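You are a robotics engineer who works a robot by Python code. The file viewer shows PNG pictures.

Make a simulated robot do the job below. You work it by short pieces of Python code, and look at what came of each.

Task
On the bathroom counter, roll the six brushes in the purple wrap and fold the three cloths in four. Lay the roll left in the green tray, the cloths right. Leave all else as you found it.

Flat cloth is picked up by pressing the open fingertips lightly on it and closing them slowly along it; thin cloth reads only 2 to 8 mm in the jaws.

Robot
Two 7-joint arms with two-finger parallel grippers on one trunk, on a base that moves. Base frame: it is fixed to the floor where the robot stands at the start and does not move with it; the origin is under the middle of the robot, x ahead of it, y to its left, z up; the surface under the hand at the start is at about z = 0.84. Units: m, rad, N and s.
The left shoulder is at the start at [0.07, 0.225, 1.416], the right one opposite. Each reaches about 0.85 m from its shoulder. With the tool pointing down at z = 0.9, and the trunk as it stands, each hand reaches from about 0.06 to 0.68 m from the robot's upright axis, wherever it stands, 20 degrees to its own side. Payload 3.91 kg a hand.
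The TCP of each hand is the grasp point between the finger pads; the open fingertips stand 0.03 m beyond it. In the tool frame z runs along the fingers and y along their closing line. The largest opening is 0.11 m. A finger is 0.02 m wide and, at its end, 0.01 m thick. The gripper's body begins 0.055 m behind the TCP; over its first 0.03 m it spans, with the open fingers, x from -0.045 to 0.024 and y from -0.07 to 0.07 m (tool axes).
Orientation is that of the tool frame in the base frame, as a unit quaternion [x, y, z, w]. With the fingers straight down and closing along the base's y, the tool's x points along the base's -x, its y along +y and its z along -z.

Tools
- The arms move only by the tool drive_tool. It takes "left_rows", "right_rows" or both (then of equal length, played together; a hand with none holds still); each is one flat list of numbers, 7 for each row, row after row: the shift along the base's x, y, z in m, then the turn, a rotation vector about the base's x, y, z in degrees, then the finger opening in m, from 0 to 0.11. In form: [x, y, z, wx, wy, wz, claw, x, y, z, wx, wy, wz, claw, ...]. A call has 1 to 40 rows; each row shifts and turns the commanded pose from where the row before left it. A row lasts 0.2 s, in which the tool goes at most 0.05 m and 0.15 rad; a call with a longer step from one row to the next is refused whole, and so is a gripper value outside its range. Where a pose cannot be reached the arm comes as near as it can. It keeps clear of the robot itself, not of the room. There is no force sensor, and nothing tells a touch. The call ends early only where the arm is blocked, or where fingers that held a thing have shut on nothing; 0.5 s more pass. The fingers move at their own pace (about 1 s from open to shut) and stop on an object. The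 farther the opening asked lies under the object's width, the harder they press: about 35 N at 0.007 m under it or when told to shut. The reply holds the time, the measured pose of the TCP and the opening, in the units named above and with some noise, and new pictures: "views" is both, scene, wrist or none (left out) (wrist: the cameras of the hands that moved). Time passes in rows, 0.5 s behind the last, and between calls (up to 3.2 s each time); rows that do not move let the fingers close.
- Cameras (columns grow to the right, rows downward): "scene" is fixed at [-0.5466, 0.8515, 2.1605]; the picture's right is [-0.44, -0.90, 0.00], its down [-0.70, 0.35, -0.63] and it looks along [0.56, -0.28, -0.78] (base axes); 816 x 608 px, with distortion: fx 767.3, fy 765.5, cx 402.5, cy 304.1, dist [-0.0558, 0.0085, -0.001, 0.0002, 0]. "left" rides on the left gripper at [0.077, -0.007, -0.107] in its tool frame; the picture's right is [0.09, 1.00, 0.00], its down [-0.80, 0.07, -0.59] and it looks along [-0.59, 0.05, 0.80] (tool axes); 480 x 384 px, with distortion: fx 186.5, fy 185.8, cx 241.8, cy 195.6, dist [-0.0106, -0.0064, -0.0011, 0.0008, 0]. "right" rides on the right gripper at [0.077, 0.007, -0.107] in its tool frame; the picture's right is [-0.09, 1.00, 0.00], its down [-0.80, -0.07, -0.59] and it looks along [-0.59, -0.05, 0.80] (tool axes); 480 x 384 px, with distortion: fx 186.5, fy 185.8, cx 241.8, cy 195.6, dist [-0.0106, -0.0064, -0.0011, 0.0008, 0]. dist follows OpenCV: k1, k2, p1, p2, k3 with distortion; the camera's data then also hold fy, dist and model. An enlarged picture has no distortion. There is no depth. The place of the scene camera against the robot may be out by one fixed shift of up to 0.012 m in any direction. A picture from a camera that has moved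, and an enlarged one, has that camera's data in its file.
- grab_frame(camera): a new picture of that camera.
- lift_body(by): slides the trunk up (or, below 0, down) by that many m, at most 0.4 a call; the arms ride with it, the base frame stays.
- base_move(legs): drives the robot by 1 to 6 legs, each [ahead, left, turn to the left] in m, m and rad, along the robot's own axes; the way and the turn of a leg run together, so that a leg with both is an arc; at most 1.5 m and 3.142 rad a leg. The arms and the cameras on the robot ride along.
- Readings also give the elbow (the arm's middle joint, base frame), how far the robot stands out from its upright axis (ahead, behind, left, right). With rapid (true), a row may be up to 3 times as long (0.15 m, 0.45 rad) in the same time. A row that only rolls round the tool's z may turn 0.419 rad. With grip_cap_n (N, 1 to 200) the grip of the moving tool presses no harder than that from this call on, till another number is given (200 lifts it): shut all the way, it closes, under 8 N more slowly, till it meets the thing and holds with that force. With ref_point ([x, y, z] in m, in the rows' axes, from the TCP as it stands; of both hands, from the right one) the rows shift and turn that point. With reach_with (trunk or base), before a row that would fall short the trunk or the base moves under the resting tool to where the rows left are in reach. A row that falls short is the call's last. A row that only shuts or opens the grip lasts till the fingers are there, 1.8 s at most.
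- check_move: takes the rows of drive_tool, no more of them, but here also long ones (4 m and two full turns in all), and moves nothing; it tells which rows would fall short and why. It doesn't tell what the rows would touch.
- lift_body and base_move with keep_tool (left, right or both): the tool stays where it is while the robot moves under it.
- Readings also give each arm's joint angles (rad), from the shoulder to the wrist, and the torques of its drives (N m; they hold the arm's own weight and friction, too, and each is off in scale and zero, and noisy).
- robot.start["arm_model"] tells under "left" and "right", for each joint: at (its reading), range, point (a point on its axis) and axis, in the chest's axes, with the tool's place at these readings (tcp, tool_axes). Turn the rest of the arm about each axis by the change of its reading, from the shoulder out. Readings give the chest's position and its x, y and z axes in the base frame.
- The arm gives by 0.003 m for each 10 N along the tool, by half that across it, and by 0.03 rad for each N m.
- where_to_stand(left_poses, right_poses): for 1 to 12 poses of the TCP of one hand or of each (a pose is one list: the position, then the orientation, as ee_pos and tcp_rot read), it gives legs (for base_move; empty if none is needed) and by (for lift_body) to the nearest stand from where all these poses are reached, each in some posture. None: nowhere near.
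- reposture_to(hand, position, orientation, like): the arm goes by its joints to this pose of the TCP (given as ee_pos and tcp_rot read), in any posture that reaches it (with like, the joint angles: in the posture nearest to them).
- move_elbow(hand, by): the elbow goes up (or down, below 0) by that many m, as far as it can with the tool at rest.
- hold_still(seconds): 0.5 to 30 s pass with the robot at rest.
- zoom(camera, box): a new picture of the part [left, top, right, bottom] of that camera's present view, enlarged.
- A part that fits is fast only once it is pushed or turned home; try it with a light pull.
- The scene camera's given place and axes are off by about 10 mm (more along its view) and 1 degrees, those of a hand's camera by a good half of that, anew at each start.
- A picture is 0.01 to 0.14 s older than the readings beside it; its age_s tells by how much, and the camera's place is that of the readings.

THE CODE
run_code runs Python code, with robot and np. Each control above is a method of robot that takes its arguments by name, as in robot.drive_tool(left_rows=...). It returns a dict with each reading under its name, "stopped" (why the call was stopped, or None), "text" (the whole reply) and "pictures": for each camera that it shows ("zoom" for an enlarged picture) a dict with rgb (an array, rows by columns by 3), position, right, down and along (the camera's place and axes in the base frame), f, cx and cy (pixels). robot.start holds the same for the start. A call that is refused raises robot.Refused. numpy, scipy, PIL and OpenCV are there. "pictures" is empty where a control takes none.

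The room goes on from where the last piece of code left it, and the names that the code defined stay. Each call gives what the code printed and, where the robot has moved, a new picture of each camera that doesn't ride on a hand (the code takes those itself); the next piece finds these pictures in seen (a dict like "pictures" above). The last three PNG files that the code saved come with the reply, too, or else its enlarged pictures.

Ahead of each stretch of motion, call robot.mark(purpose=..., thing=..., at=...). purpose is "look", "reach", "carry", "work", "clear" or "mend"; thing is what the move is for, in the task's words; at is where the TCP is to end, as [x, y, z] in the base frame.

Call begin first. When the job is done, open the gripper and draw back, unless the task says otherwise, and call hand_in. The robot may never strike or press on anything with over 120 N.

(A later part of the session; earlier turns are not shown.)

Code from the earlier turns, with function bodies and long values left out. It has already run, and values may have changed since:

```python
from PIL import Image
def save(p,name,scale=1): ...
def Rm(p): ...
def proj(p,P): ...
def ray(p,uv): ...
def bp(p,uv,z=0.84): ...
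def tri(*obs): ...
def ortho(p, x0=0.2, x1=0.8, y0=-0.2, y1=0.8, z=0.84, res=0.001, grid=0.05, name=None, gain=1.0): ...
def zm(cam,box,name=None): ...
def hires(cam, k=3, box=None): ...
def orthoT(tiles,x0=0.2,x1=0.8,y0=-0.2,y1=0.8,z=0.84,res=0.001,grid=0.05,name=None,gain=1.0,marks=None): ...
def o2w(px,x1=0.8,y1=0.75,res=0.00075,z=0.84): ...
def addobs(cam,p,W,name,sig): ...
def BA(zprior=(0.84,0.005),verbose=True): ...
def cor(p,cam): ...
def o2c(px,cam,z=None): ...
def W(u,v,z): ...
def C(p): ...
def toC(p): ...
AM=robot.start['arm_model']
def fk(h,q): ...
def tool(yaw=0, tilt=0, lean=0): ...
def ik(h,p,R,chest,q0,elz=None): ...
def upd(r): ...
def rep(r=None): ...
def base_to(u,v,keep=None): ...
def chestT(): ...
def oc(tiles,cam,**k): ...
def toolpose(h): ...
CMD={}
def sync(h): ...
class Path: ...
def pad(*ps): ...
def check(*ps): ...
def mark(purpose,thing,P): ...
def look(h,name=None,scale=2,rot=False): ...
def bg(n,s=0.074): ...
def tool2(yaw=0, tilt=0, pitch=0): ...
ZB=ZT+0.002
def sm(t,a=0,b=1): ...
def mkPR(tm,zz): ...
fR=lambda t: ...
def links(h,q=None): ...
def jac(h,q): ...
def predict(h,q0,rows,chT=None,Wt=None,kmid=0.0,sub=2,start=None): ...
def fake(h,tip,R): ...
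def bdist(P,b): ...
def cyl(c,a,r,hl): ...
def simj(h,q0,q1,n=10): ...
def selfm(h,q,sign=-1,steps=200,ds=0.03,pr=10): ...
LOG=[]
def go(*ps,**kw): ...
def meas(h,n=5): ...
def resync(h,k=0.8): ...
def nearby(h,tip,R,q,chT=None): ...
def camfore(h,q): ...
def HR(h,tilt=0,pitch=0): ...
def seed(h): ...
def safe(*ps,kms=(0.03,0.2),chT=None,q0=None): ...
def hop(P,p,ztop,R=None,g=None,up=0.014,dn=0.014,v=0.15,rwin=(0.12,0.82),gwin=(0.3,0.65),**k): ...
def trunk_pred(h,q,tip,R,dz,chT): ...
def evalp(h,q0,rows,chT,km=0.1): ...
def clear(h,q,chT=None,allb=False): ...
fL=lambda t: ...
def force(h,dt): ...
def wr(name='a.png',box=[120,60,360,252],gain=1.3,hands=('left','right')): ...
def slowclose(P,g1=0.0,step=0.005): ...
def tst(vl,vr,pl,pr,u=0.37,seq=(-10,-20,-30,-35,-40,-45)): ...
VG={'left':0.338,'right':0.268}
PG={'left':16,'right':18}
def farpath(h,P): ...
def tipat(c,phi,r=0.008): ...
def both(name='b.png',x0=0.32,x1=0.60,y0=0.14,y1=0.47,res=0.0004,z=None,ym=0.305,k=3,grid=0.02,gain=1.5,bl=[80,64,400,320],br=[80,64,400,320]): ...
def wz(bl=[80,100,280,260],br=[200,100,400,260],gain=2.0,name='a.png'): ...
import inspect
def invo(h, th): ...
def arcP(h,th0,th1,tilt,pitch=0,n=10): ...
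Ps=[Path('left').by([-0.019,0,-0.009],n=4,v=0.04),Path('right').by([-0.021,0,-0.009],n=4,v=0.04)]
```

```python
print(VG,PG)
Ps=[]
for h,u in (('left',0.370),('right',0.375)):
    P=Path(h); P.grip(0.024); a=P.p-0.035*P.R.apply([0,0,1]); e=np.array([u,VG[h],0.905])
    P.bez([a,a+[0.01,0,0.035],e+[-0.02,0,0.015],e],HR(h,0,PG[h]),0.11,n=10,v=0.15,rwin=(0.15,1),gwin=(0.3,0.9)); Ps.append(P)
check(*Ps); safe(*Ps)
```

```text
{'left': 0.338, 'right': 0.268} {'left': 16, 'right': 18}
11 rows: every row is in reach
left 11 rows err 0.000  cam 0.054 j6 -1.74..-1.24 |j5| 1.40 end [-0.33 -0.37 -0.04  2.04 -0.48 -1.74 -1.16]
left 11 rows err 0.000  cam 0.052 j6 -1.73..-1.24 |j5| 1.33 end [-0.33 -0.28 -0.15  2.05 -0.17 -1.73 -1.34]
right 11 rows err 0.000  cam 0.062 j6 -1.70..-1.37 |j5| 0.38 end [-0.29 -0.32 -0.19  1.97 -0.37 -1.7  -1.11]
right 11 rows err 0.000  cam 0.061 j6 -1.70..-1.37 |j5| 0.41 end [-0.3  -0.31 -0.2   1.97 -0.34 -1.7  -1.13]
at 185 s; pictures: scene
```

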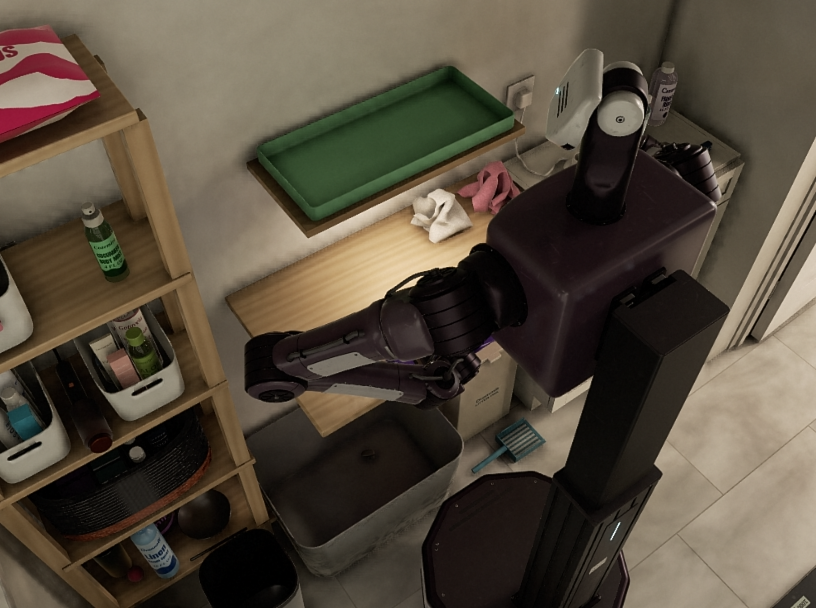

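```python
for i,(h,q0,rows,q1,cT) in enumerate(LOG):
    pt,R,g=rows[-1]; z=R.apply([0,0,1])
    if i>len(LOG)-60: print(i,h[0],len(rows),np.round(pt,3),'z',np.round(z,2),'g %.3f'%g,'ch %.2f'%cT[0][2],np.round(q1,2))
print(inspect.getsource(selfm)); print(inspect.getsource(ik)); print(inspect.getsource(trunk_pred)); print(AM['left']['range'])
```

```text
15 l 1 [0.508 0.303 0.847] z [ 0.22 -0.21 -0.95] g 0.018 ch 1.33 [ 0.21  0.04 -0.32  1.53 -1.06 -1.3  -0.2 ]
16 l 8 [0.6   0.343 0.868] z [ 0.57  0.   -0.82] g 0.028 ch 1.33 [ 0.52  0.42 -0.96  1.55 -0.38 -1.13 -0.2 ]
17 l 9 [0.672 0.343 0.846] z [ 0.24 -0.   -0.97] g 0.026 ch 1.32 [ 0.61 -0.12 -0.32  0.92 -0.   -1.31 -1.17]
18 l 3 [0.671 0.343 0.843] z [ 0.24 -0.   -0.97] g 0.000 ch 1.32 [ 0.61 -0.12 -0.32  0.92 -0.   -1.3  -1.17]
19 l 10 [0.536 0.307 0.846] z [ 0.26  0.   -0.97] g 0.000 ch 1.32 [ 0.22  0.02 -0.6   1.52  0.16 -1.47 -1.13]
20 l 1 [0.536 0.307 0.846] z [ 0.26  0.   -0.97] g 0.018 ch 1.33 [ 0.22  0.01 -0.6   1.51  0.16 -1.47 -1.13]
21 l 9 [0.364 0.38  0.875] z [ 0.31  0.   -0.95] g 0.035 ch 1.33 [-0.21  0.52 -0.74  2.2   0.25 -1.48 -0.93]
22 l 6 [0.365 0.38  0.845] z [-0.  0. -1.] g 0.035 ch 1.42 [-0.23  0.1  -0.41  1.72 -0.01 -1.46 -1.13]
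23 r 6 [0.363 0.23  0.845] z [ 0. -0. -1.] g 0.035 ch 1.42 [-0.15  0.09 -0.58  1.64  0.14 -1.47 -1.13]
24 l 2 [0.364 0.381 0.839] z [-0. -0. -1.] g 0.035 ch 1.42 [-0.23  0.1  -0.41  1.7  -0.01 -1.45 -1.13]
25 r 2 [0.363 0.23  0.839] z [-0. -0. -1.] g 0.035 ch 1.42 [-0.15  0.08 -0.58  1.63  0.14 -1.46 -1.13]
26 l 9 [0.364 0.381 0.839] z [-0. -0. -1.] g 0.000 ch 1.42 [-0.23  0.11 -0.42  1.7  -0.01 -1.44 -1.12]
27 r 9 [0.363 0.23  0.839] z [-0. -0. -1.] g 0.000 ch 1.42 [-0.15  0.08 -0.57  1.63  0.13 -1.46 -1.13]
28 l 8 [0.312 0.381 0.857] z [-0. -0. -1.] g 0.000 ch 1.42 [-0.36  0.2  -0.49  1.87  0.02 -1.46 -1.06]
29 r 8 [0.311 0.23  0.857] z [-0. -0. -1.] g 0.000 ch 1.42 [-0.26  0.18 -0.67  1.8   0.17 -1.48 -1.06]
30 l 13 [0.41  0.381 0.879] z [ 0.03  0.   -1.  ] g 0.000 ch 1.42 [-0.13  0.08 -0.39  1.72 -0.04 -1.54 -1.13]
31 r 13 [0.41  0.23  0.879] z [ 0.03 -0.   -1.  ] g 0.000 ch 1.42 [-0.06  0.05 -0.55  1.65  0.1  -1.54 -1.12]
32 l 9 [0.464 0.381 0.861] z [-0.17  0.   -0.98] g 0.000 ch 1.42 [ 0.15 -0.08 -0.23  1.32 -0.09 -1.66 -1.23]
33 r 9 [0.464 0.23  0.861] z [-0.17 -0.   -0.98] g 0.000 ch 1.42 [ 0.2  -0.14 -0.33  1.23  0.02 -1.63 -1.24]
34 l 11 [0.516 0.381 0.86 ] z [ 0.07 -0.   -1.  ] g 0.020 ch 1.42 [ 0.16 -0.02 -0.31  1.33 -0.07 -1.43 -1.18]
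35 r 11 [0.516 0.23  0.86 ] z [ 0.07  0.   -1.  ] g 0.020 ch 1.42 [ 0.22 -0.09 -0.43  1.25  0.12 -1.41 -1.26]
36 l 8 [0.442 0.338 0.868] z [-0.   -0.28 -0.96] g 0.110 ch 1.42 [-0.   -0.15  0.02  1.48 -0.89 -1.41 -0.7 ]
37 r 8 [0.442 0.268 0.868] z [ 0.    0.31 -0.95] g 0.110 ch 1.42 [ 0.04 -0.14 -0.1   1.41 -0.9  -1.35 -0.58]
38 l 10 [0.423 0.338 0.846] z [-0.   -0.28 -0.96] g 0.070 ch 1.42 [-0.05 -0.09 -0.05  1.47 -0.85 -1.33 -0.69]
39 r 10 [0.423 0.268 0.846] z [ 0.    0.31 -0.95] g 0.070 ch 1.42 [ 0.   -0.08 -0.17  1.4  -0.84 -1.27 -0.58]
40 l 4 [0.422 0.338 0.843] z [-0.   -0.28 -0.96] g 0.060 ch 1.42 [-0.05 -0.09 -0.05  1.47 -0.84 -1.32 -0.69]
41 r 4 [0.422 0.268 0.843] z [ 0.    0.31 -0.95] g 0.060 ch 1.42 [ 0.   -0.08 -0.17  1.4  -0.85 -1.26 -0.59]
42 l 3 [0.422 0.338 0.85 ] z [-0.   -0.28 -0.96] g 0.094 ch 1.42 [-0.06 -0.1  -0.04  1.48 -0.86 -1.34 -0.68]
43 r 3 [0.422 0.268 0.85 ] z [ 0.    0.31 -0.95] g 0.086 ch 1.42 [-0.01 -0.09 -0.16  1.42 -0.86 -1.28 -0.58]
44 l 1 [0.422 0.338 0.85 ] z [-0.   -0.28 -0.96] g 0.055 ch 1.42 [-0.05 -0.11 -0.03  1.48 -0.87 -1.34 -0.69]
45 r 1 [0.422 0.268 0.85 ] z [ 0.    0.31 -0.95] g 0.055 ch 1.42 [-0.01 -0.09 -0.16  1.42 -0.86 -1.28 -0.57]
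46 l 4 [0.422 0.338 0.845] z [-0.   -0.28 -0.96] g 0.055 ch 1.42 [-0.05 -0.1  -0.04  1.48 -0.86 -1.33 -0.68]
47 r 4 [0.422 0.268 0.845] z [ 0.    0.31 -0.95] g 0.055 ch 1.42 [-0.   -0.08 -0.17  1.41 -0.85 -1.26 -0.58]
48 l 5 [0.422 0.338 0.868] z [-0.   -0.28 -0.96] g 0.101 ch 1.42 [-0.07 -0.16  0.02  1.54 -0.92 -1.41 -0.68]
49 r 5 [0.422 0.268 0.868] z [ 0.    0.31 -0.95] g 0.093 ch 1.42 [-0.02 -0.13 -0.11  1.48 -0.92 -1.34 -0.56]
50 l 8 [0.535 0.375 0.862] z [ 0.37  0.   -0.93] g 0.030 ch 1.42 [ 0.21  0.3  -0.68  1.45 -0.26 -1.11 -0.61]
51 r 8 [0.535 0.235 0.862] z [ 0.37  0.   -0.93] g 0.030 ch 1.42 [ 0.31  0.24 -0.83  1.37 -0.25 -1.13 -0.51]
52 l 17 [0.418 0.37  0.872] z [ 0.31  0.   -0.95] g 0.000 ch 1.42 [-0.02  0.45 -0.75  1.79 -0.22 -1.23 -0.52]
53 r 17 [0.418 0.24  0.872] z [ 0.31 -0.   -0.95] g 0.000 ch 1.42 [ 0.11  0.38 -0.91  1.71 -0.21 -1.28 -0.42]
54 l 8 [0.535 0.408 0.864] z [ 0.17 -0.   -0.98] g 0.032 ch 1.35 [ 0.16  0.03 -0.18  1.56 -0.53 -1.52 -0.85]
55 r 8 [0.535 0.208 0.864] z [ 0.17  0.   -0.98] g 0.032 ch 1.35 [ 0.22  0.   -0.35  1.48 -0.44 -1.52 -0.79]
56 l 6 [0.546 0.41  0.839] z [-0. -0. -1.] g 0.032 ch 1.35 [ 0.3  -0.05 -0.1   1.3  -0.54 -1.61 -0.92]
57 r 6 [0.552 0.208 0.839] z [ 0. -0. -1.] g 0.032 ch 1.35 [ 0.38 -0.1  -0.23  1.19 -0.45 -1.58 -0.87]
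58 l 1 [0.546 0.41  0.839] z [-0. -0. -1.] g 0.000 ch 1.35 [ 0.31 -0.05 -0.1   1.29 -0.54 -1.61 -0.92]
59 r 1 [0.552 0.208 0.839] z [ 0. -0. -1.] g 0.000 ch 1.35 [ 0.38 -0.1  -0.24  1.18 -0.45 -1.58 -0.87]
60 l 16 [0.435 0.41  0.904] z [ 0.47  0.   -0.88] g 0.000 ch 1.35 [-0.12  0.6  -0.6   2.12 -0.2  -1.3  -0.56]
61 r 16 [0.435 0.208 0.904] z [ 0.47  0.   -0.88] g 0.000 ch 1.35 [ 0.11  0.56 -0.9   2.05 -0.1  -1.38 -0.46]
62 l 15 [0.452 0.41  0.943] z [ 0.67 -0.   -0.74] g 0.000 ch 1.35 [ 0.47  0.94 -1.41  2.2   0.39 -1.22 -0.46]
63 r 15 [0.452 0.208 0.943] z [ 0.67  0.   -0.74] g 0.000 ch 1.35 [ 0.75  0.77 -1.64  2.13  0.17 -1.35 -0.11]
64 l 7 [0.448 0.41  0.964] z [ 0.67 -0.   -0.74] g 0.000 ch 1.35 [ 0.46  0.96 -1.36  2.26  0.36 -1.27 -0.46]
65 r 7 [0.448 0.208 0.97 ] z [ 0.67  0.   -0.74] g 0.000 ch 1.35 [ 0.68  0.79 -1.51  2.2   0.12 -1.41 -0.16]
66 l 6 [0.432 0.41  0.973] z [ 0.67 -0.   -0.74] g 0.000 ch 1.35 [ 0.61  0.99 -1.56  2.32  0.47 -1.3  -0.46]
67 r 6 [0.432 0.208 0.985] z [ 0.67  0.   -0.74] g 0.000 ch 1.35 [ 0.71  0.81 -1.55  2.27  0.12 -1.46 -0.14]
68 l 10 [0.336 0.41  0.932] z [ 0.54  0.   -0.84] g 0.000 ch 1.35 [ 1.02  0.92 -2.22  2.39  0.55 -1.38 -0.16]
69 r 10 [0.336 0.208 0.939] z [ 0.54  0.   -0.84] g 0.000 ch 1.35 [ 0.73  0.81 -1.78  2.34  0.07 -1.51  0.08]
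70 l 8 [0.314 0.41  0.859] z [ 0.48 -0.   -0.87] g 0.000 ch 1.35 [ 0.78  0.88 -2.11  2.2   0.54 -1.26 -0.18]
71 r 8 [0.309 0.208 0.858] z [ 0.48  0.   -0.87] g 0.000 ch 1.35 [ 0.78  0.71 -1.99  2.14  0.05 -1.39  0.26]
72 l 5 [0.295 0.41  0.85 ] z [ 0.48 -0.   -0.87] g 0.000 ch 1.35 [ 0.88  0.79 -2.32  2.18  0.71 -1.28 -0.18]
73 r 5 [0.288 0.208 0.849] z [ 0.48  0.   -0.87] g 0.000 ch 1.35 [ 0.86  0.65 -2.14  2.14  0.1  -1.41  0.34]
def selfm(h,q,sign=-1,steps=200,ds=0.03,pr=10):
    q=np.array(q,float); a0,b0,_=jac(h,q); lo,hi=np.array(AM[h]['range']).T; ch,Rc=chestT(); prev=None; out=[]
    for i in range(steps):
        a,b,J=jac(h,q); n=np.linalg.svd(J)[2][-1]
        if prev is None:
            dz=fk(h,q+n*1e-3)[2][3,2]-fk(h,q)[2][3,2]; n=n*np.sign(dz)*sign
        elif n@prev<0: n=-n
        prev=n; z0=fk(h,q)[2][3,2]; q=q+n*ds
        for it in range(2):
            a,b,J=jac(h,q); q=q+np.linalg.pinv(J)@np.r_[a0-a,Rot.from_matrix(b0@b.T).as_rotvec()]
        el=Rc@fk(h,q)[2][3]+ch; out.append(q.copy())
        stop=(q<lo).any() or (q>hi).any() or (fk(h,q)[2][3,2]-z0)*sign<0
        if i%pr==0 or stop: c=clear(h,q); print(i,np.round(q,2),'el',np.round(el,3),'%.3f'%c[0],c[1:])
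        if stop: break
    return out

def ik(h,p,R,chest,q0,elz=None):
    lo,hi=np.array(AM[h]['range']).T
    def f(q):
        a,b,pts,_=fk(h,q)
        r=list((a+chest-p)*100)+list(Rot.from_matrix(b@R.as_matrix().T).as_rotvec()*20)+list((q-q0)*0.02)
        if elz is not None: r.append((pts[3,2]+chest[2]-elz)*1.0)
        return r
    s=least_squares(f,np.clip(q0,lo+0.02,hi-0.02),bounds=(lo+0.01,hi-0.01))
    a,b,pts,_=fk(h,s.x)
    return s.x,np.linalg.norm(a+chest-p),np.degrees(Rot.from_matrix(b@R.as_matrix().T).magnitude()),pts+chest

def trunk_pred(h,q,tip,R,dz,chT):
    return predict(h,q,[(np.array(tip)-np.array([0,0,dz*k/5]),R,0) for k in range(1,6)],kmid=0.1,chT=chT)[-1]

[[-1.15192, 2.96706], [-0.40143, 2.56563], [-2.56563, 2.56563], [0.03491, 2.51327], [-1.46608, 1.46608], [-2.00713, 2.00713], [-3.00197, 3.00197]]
at 185 s; pictures: none, as the robot has not moved
```

```python
Ps=[]
for h in ('left','right'):
    P=Path(h); P.grip(0.022); P.by([-0.010,0,0.012],n=2); Ps.append(P)
mark('clear','purple wrap',Ps[0]); r=go(*Ps,grip_cap_n=200)
r=upd(robot.lift_body(by=0.07)); print(r['stopped'])
for h in ('left','right'): CMD[h][0]=CMD[h][0]+np.array([0,0,0.07]); print(resync(h,0.0))
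rep()
wr(box=[60,40,420,328],gain=1.7)
Ps=[]
for h,u in (('left',0.370),('right',0.375)):
    P=Path(h); e=np.array([u,VG[h],0.905])
    P.bez([P.p+[0.03,0,0.01],e+[-0.01,0,0.03],e],HR(h,0,PG[h]),0.11,n=8,v=0.15,gwin=(0.0,0.8)); Ps.append(P)
check(*Ps); safe(*Ps)
```

```text
["left joints allow a turn about the tool's z of: [5.236, -4.887]", "right joints allow a turn about the tool's z of: [3.84, -4.712]"]
left tip [0.2851 0.4091 0.8609] err mm [ 0.3 -1.  -1.4] deg [ 0.2 -0.1  0.1] g 0.022 el [0.27 0.7  1.21] q [ 0.97  0.73 -2.45  2.22  0.82 -1.33 -0.18]
right tip [0.2792 0.2078 0.8602] err mm [ 0.9 -0.2 -0.6] deg [-0.1  0.1 -0.2] g 0.022 el [ 0.27 -0.11  1.18] q [ 0.89  0.64 -2.18  2.18  0.11 -1.45  0.36]
rows 3 chest z 1.3499 clock 186.7 wall 12s 13:49
left clear 0.121 ('body', 'counter')
right clear 0.124 ('body', 'counter')
None
[-0.  -0.7 -1.2]
[ 1.1  0.6 -1. ]
left p [0.2702 0.4093 0.9573] z [ 0.485  0.005 -0.875] y [ 0.87 -0.    0.48] g 0.022 el [0.274 0.696 1.276] q [ 0.97  0.73 -2.46  2.22  0.84 -1.33 -0.19]
right p [0.2649 0.2086 0.9561] z [ 0.483 -0.002 -0.876] y [-0.88 -0.   -0.48] g 0.022 el [ 0.273 -0.11   1.253] q [ 0.89  0.64 -2.19  2.18  0.18 -1.45  0.3 ]
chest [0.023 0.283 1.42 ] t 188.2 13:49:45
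8 rows: every row is in reach
left 8 rows err 0.000 shel 0.054(fore,r8) cam 0.072 j6 -1.24..-0.85 |j5| 1.38 end [ 0.21  0.45 -0.64  1.73 -1.38 -0.85  0.5 ]
left 8 rows err 0.000 shel 0.048(j5,r8) cam 0.072 j6 -1.24..-0.77 |j5| 1.33 end [ 0.29  0.53 -0.77  1.74 -1.32 -0.77  0.56]
right 8 rows err 0.000  cam 0.061 j6 -1.49..-1.29 |j5| 0.98 end [-0.2  -0.24 -0.07  1.72 -0.98 -1.49 -0.58]
right 8 rows err 0.000  cam 0.061 j6 -1.49..-1.29 |j5| 0.99 end [-0.19 -0.24 -0.07  1.72 -0.99 -1.49 -0.57]
at 188 s; pictures: scene, a.png
```

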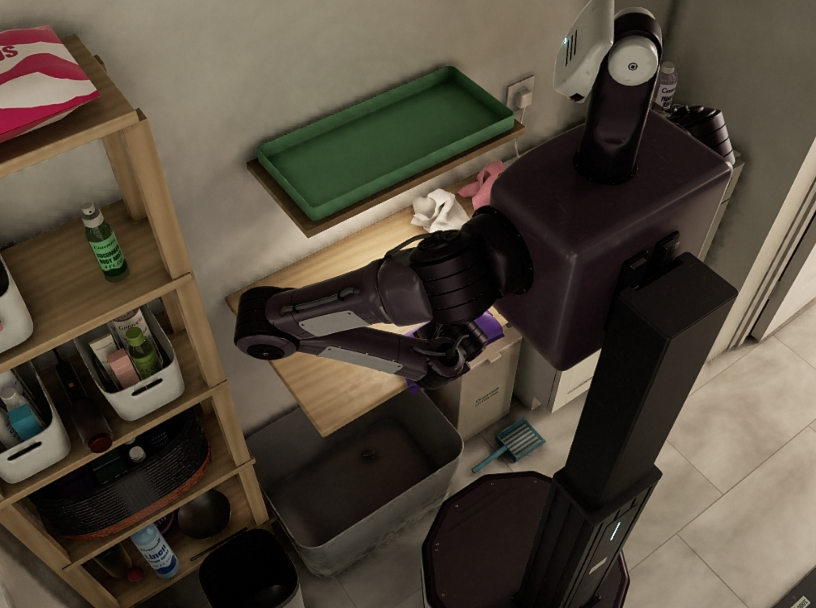

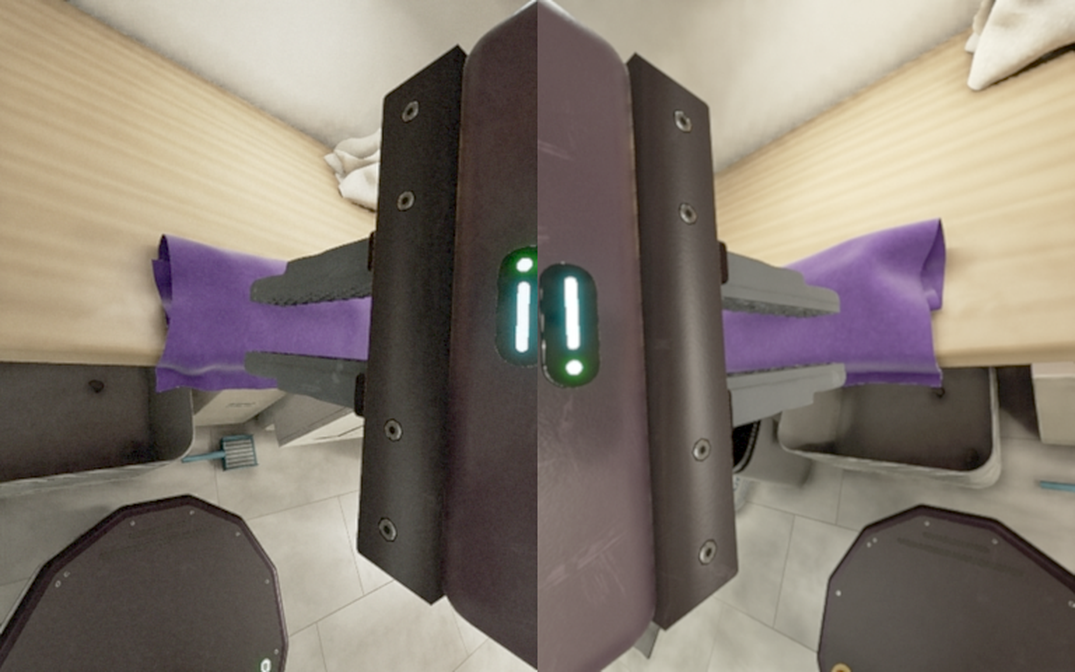

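```python
mark('reach','purple wrap',Ps[0]); r=go(*Ps)
wr(box=[60,40,420,328],gain=1.7)
both('b.png',x0=0.27,x1=0.47,y0=0.14,y1=0.47,res=0.0003,z=ZB+0.015,bl=[80,0,400,256],br=[80,0,400,256],gain=1.8)
```

```text
["left joints allow a turn about the tool's z of: [3.84, -2.618]", "right joints allow a turn about the tool's z of: [3.142, -4.363]"]
left tip [0.3697 0.3369 0.9044] err mm [-0.4 -1.1 -0.6] deg [ 0.  -0.1  0.2] g 0.1096 el [0.17 0.64 1.16] q [ 0.26  0.51 -0.74  1.75 -1.33 -0.81  0.55]
right tip [0.3765 0.2684 0.9045] err mm [ 1.5  0.3 -0.5] deg [0.2 0.1 0. ] g 0.11 el [ 0.23 -0.08  1.2 ] q [ 0.54  0.53 -1.11  1.7  -1.16 -0.64  0.69]
rows 8 chest z 1.4205 clock 192.4 wall 5s 13:50
left clear 0.053 ('j5', 'shelf')
right clear 0.038 ('j5', 'shelf')
at 192 s; pictures: scene, a.png, b.png
```

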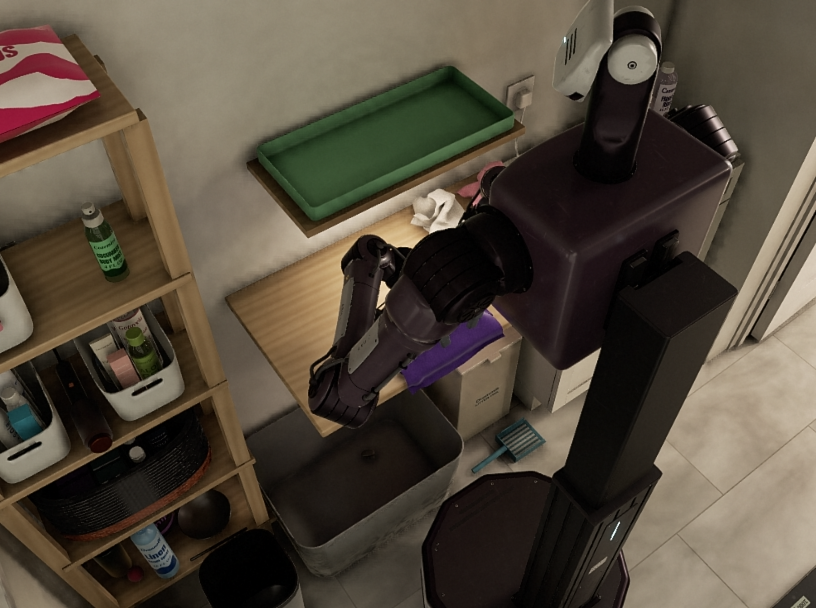

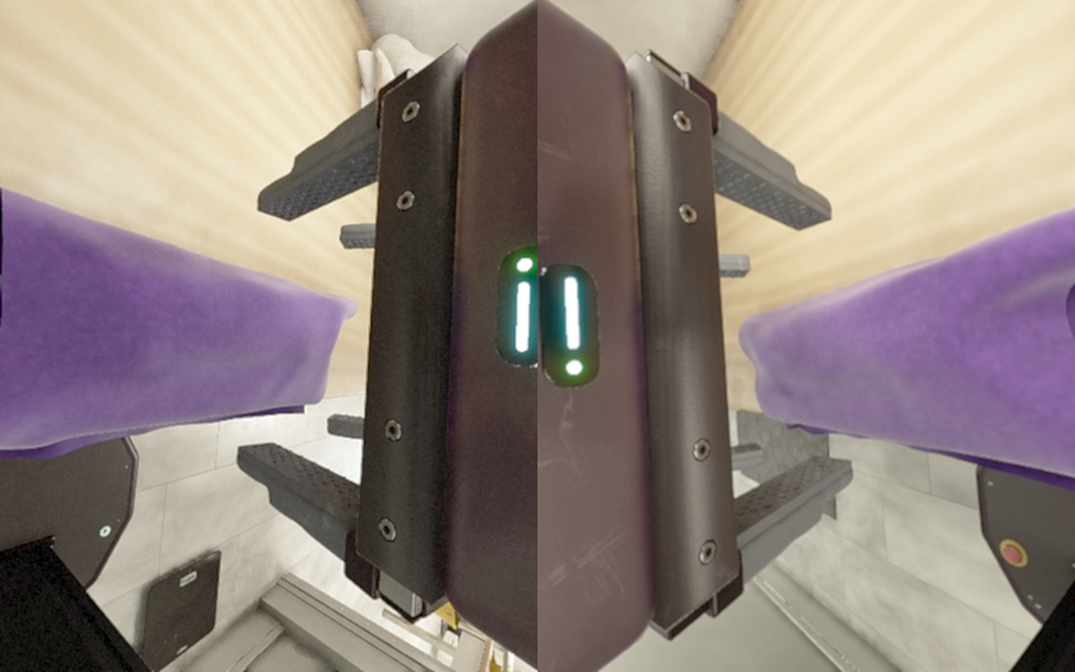

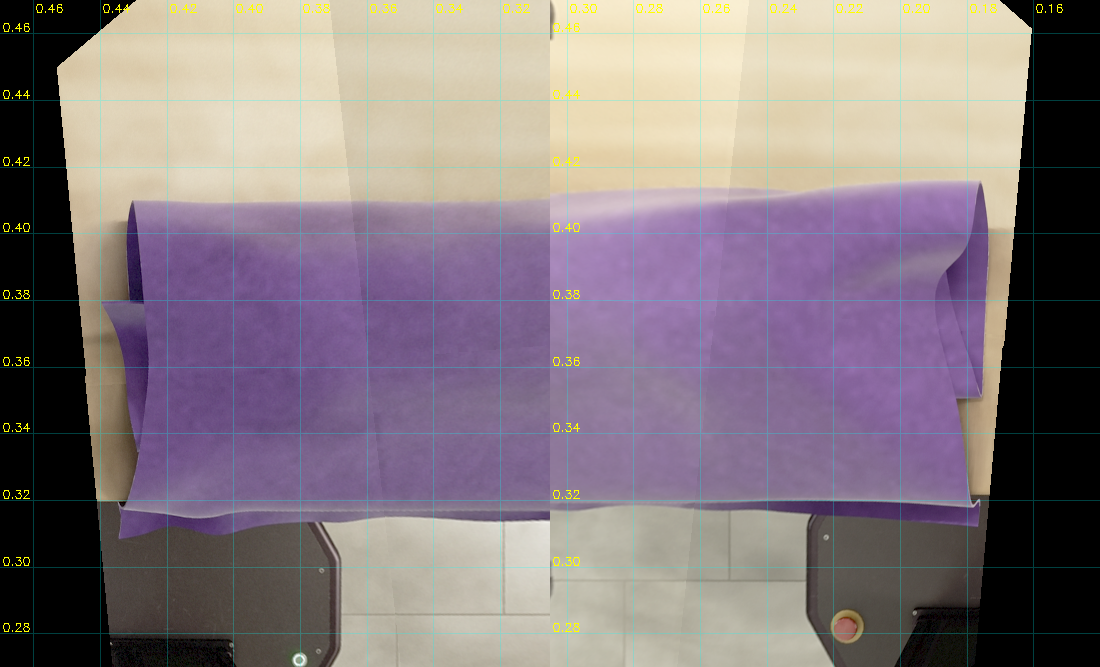

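```python
Ps=[]
for h,u0,u1 in (('left',0.371,0.377),('right',0.375,0.382)):
    P=Path(h); P.line([u0,VG[h],0.8465],g=0.104,n=5,v=0.1); P.line([u1,VG[h],0.8455],g=0.075,n=4); Ps.append(P)
safe(*Ps,kms=(0.1,))
mark('reach','purple wrap',Ps[0]); r=go(*Ps)
Ps=[Path(h).grip(0.03) for h in ('left','right')]
r=go(*Ps,grip_cap_n=15)
wr(box=[60,40,420,328],gain=1.7)
both('b.png',x0=0.27,x1=0.47,y0=0.14,y1=0.47,res=0.0003,z=ZB+0.015,bl=[0,0,480,256],br=[0,0,480,256],gain=1.8)
```

```text
left 9 rows err 0.000 shel 0.054(j5,r1) cam 0.081 j6 -0.78..-0.68 |j5| 1.29 end [ 0.34  0.54 -0.94  1.56 -1.05 -0.68  0.37]
right 9 rows err 0.000 shel 0.039(j5,r1) cam 0.081 j6 -0.64..-0.60 |j5| 1.14 end [ 0.52  0.47 -1.18  1.5  -0.97 -0.6   0.5 ]
["left joints allow a turn about the tool's z of: [4.189, -3.316]", "right joints allow a turn about the tool's z of: [3.84, -4.363]"]
left tip [0.3763 0.3365 0.8448] err mm [-0.7 -1.5 -0.6] deg [ 0.2 -0.  -0.1] g 0.0748 el [0.17 0.63 1.16] q [ 0.24  0.48 -0.81  1.56 -1.08 -0.78  0.3 ]
right tip [0.3822 0.2681 0.8451] err mm [ 0.2  0.1 -0.4] deg [ 0.1  0.  -0.2] g 0.075 el [ 0.23 -0.07  1.18] q [ 0.5   0.48 -1.17  1.51 -0.97 -0.6   0.49]
rows 9 chest z 1.4205 clock 195.1 wall 12s 13:52
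left clear 0.074 ('fore', 'shelf')
right clear 0.062 ('fore', 'shelf')
["left joints allow a turn about the tool's z of: [4.189, -3.316]", "right joints allow a turn about the tool's z of: [3.84, -4.363]"]
left tip [0.3781 0.3374 0.8454] err mm [ 0.9 -0.6 -0.1] deg [-0.1 -0.2  0.3] g 0.0572 el [0.17 0.63 1.16] q [ 0.24  0.48 -0.8   1.57 -1.08 -0.77  0.3 ]
right tip [0.3806 0.2684 0.845 ] err mm [-1.2  0.4 -0.5] deg [0.1 0.3 0.4] g 0.0537 el [ 0.23 -0.07  1.18] q [ 0.5   0.48 -1.17  1.51 -0.98 -0.6   0.48]
rows 1 chest z 1.4206 clock 197.2 wall 33s 13:52
left clear 0.074 ('fore', 'shelf')
right clear 0.061 ('fore', 'shelf')
at 199 s; pictures: scene, a.png, b.png
```

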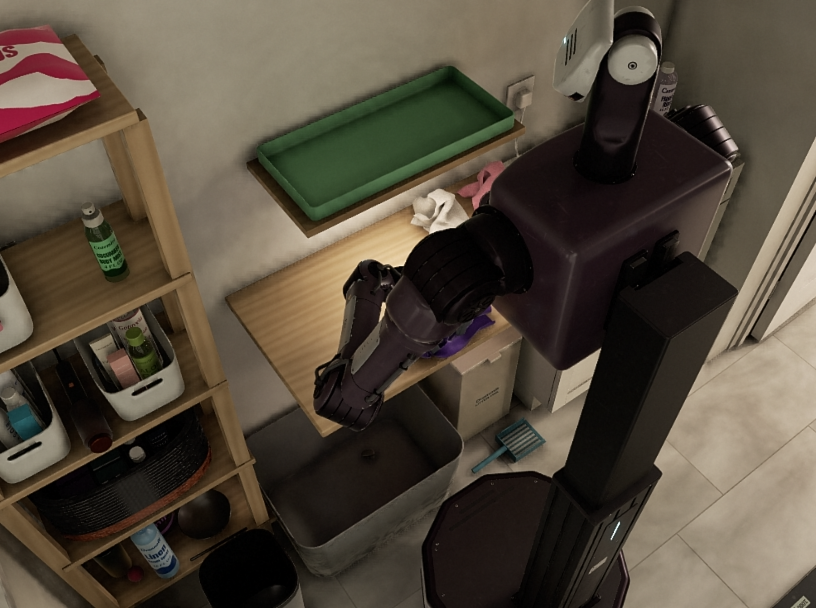

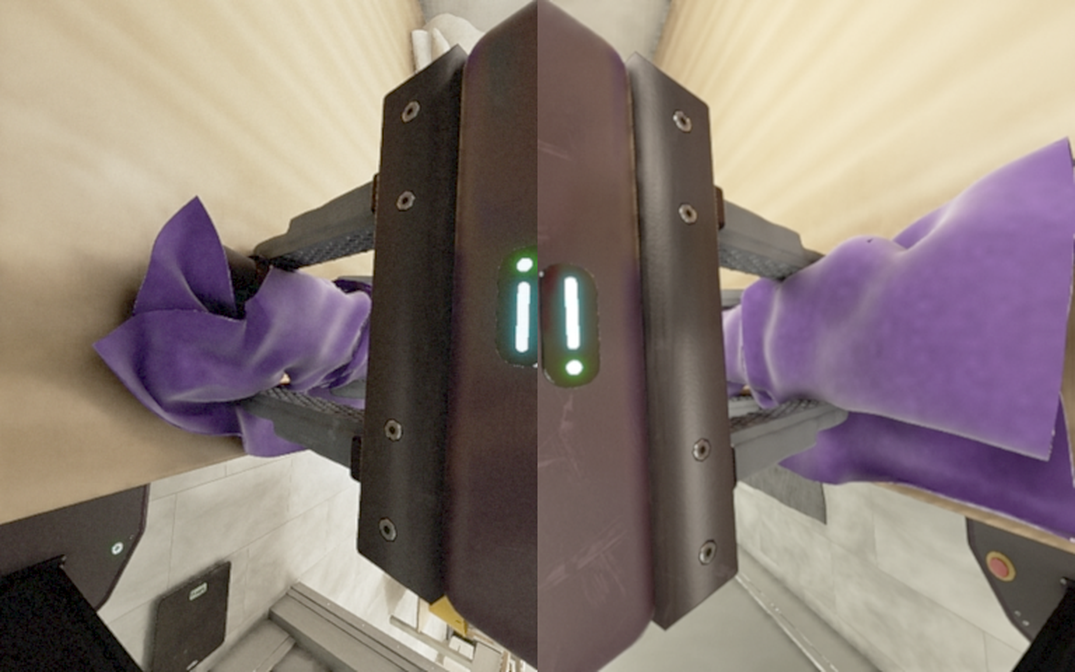

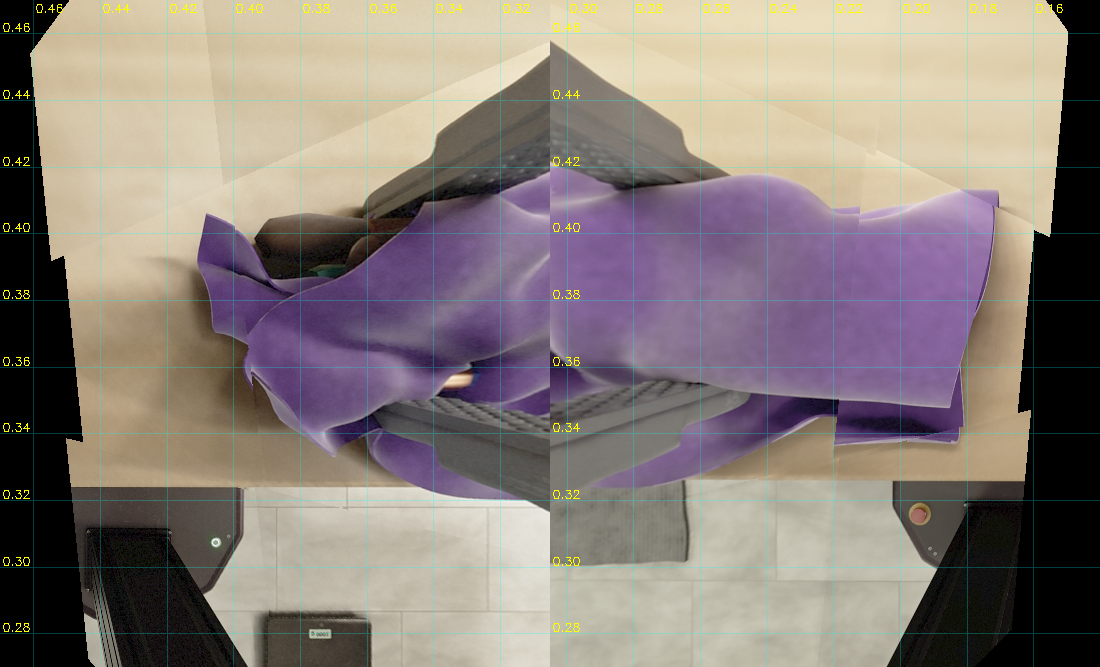

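```python
a=np.rot90(zm('left',[150,80,330,224])['rgb'],1); b=np.rot90(zm('right',[150,80,330,224])['rgb'],-1)
im=np.hstack([a,b]); im=(255*(im/255.)**(1/2.0)).astype(np.uint8); Image.fromarray(im).resize((1536,960),Image.LANCZOS).save('a.png')
a=np.rot90(zm('left',[190,130,310,226])['rgb'],1); b=np.rot90(zm('right',[170,140,290,236])['rgb'],-1)
im=np.hstack([a,b]); im=(255*(im/255.)**(1/2.2)).astype(np.uint8); Image.fromarray(im).resize((1536,960),Image.LANCZOS).save('b.png')
zm('scene',[380,270,530,390],'c.png')
r=robot.grab_frame(camera='left'); print({k:v for k,v in r.items() if 'grip' in k})
```

```text
{}
at 204 s; pictures: a.png, b.png, c.png
```

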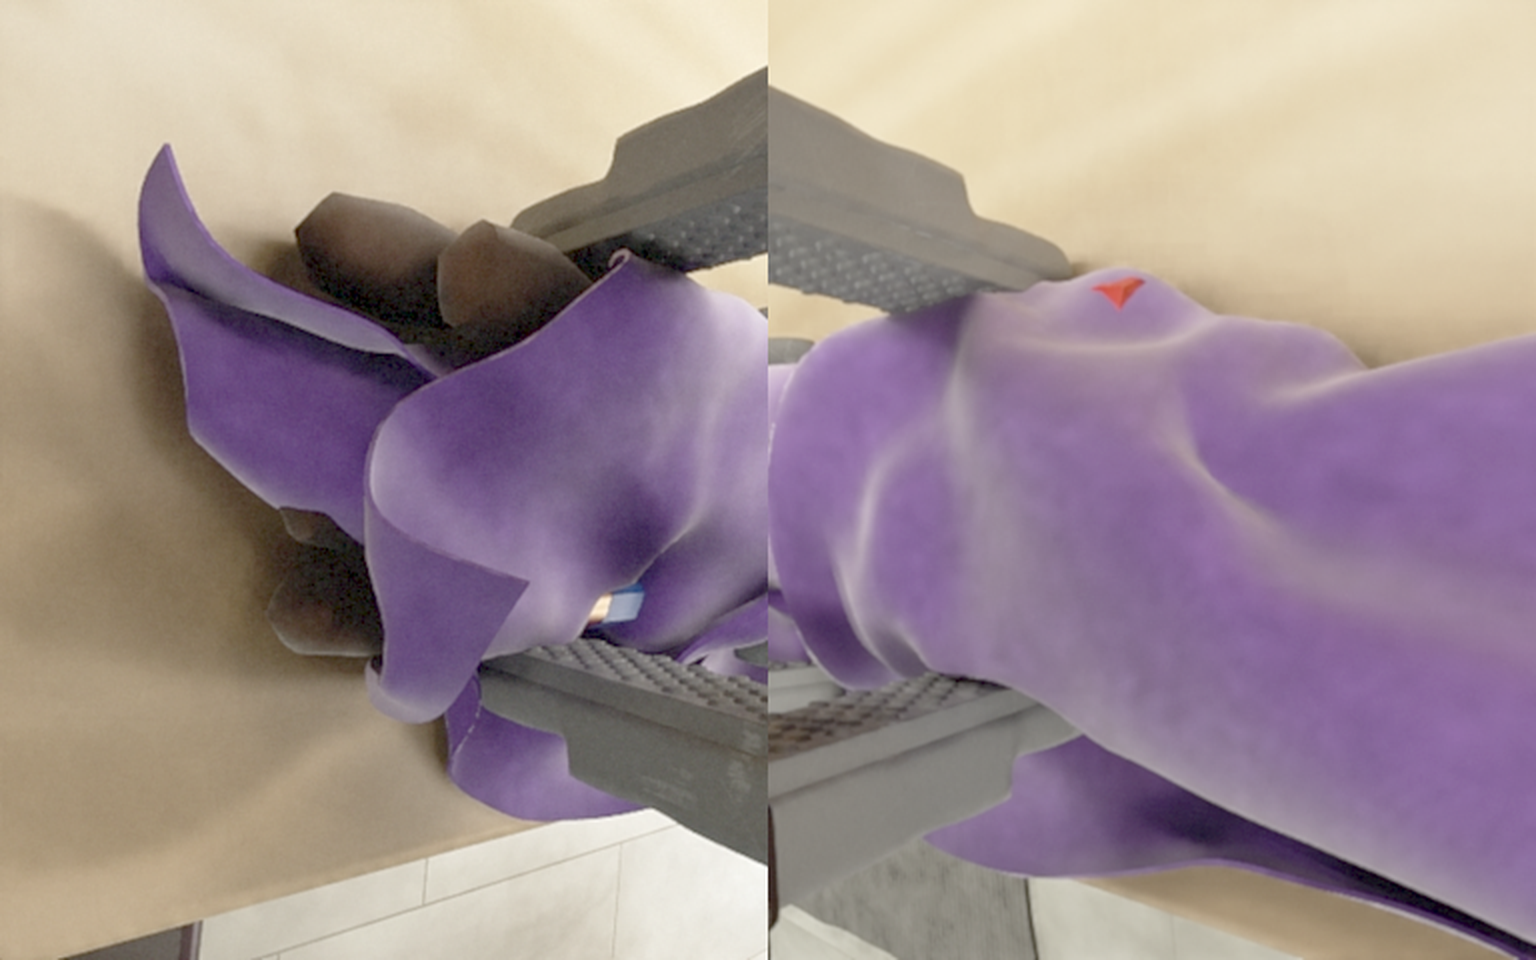

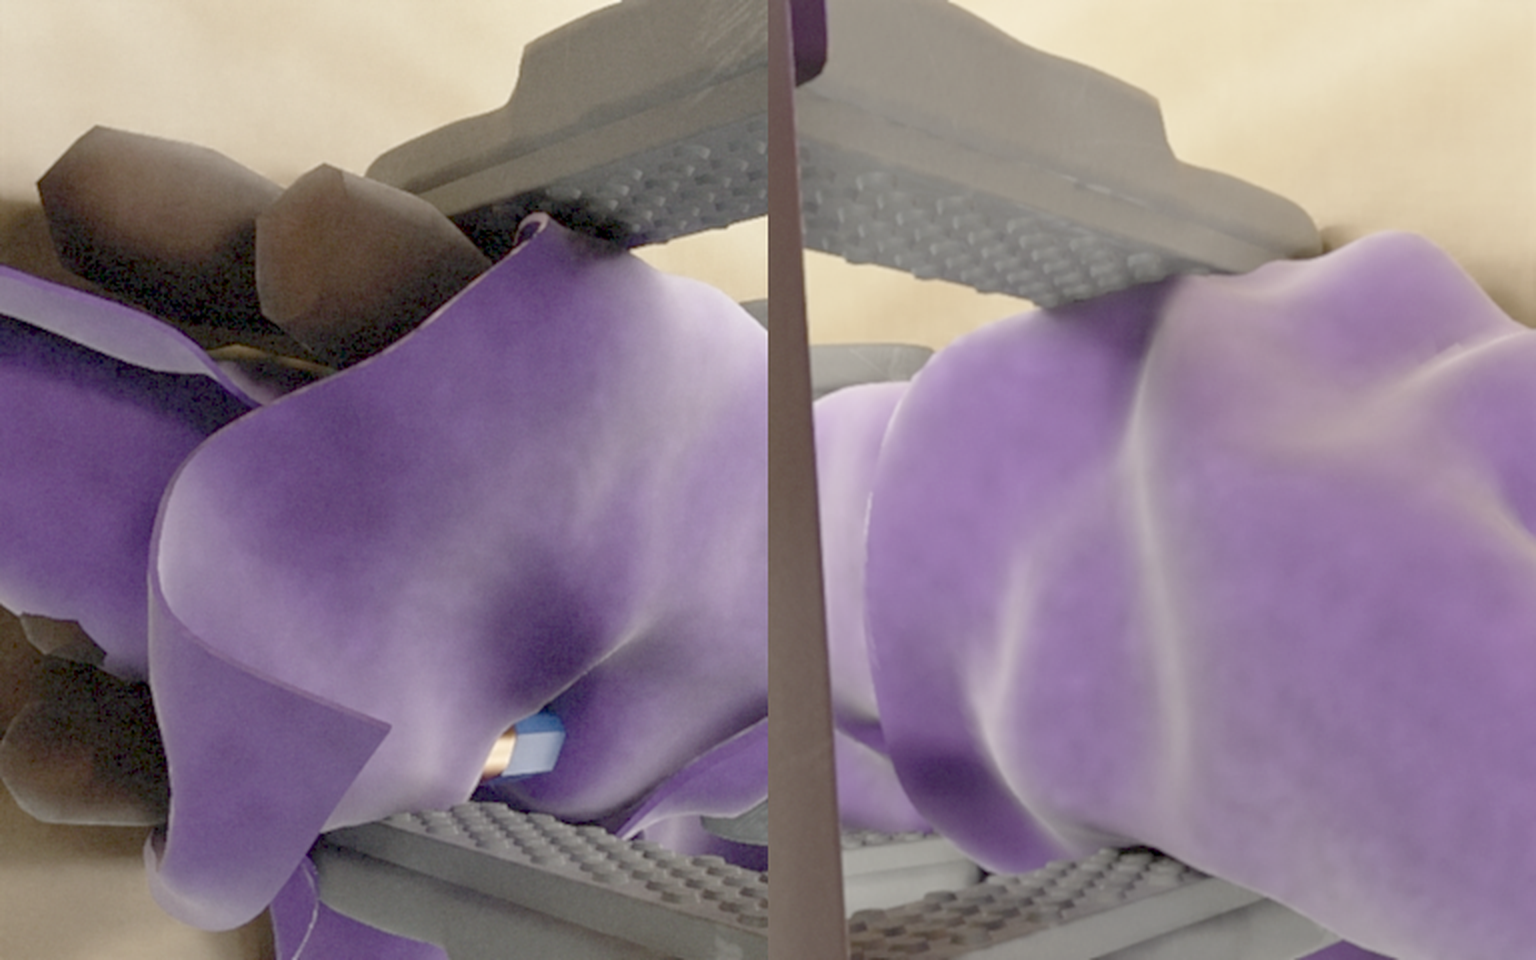

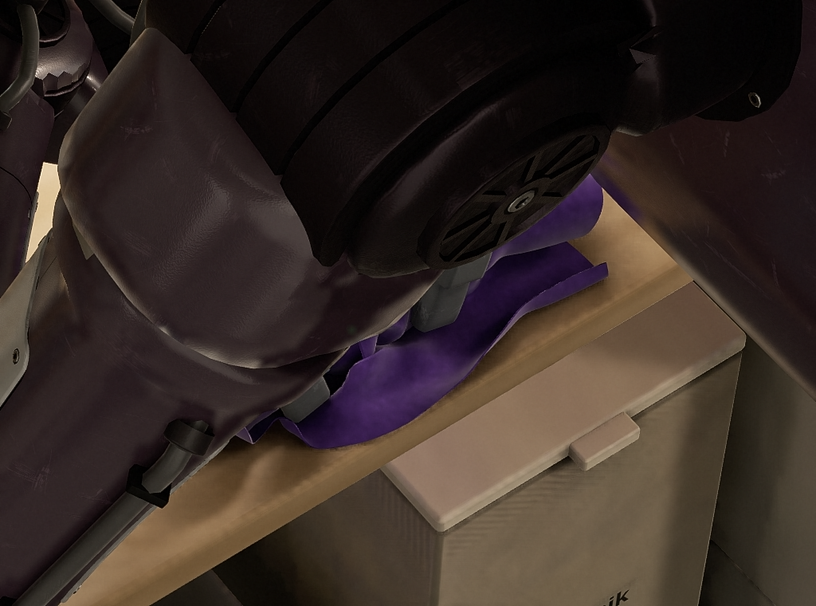

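```python
Ps=[Path('left').grip(0.085),Path('right').grip(0.08)]
mark('mend','purple wrap',Ps[0]); r=go(*Ps,grip_cap_n=200)
wr(box=[60,40,420,328],gain=1.7)
both('b.png',x0=0.27,x1=0.47,y0=0.14,y1=0.47,res=0.0003,z=ZB+0.015,bl=[80,0,400,256],br=[80,0,400,256],gain=1.8)
```

```text
["left joints allow a turn about the tool's z of: [4.189, -3.316]", "right joints allow a turn about the tool's z of: [3.84, -4.363]"]
left tip [0.3767 0.337  0.8448] err mm [-0.3 -1.1 -0.6] deg [0.3 0.1 0.2] g 0.0854 el [0.17 0.63 1.16] q [ 0.24  0.48 -0.81  1.56 -1.09 -0.78  0.3 ]
right tip [0.3829 0.2686 0.8448] err mm [ 0.8  0.6 -0.7] deg [-0.1 -0.2  0.1] g 0.0796 el [ 0.23 -0.07  1.18] q [ 0.5   0.48 -1.17  1.51 -0.97 -0.61  0.49]
rows 1 chest z 1.4205 clock 205.2 wall 23s 13:57
left clear 0.074 ('fore', 'shelf')
right clear 0.062 ('fore', 'shelf')
at 207 s; pictures: scene, a.png, b.png
```

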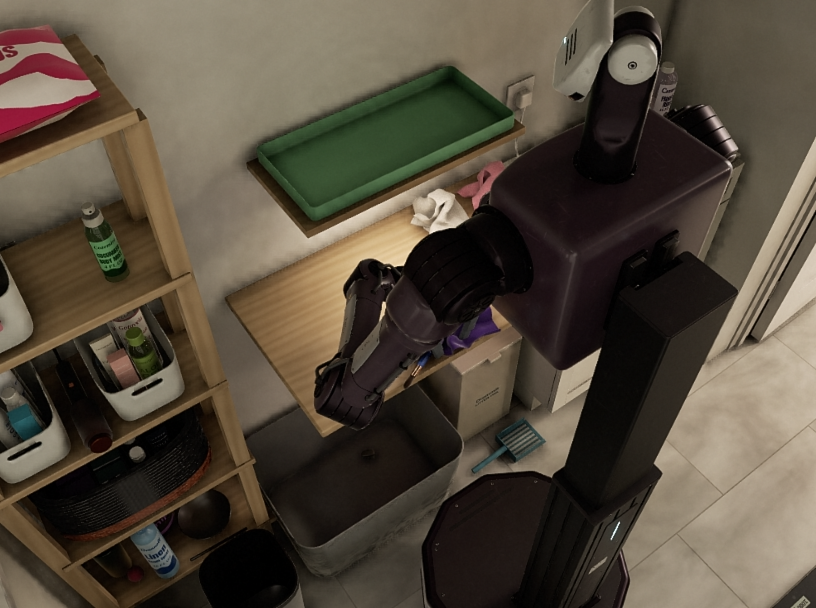

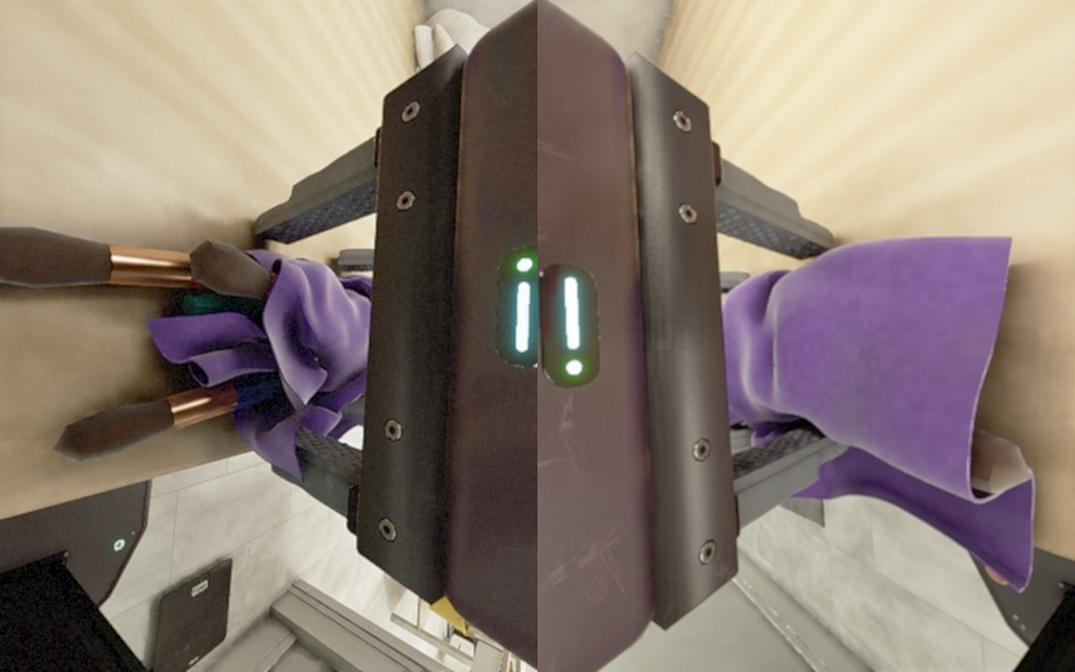

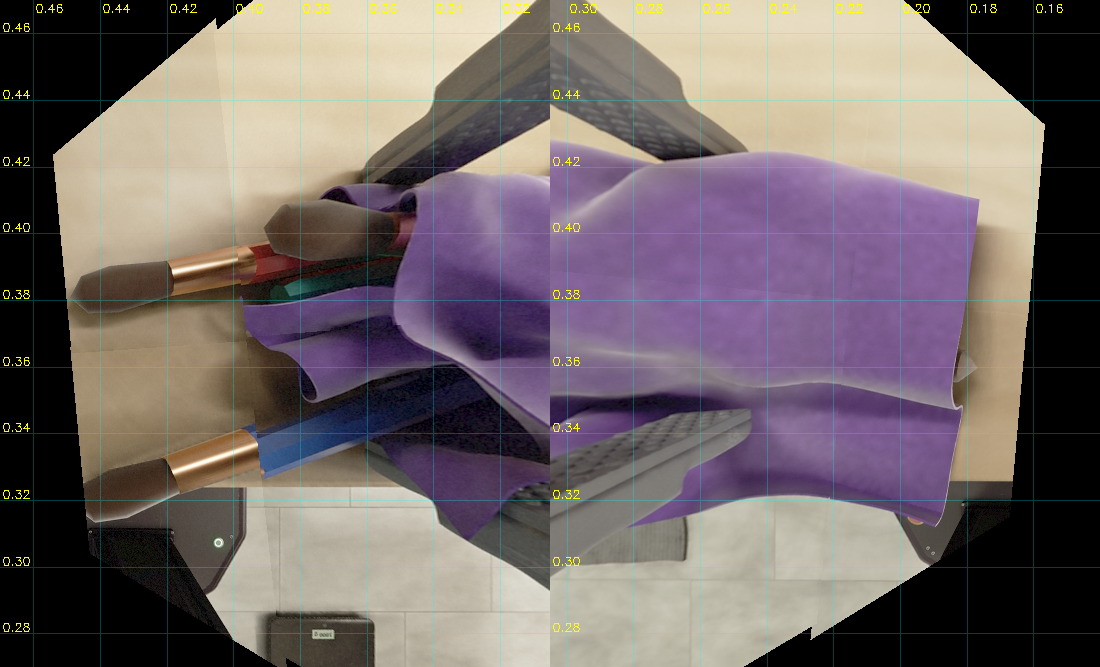

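```python
a=np.rot90(zm('left',[120,0,360,192])['rgb'],1); b=np.rot90(zm('right',[120,0,360,192])['rgb'],-1)
im=np.hstack([a,b]); im=(255*(im/255.)**(1/2.0)).astype(np.uint8); Image.fromarray(im).resize((1536,960),Image.LANCZOS).save('a.png')
a=np.rot90(zm('left',[180,120,320,232])['rgb'],1); b=np.rot90(zm('right',[160,140,300,252])['rgb'],-1)
im=np.hstack([a,b]); im=(255*(im/255.)**(1/2.2)).astype(np.uint8); Image.fromarray(im).resize((1536,960),Image.LANCZOS).save('b.png')
zm('scene',[380,280,520,392],'c.png')
```

```text
at 211 s; pictures: a.png, b.png, c.png
```

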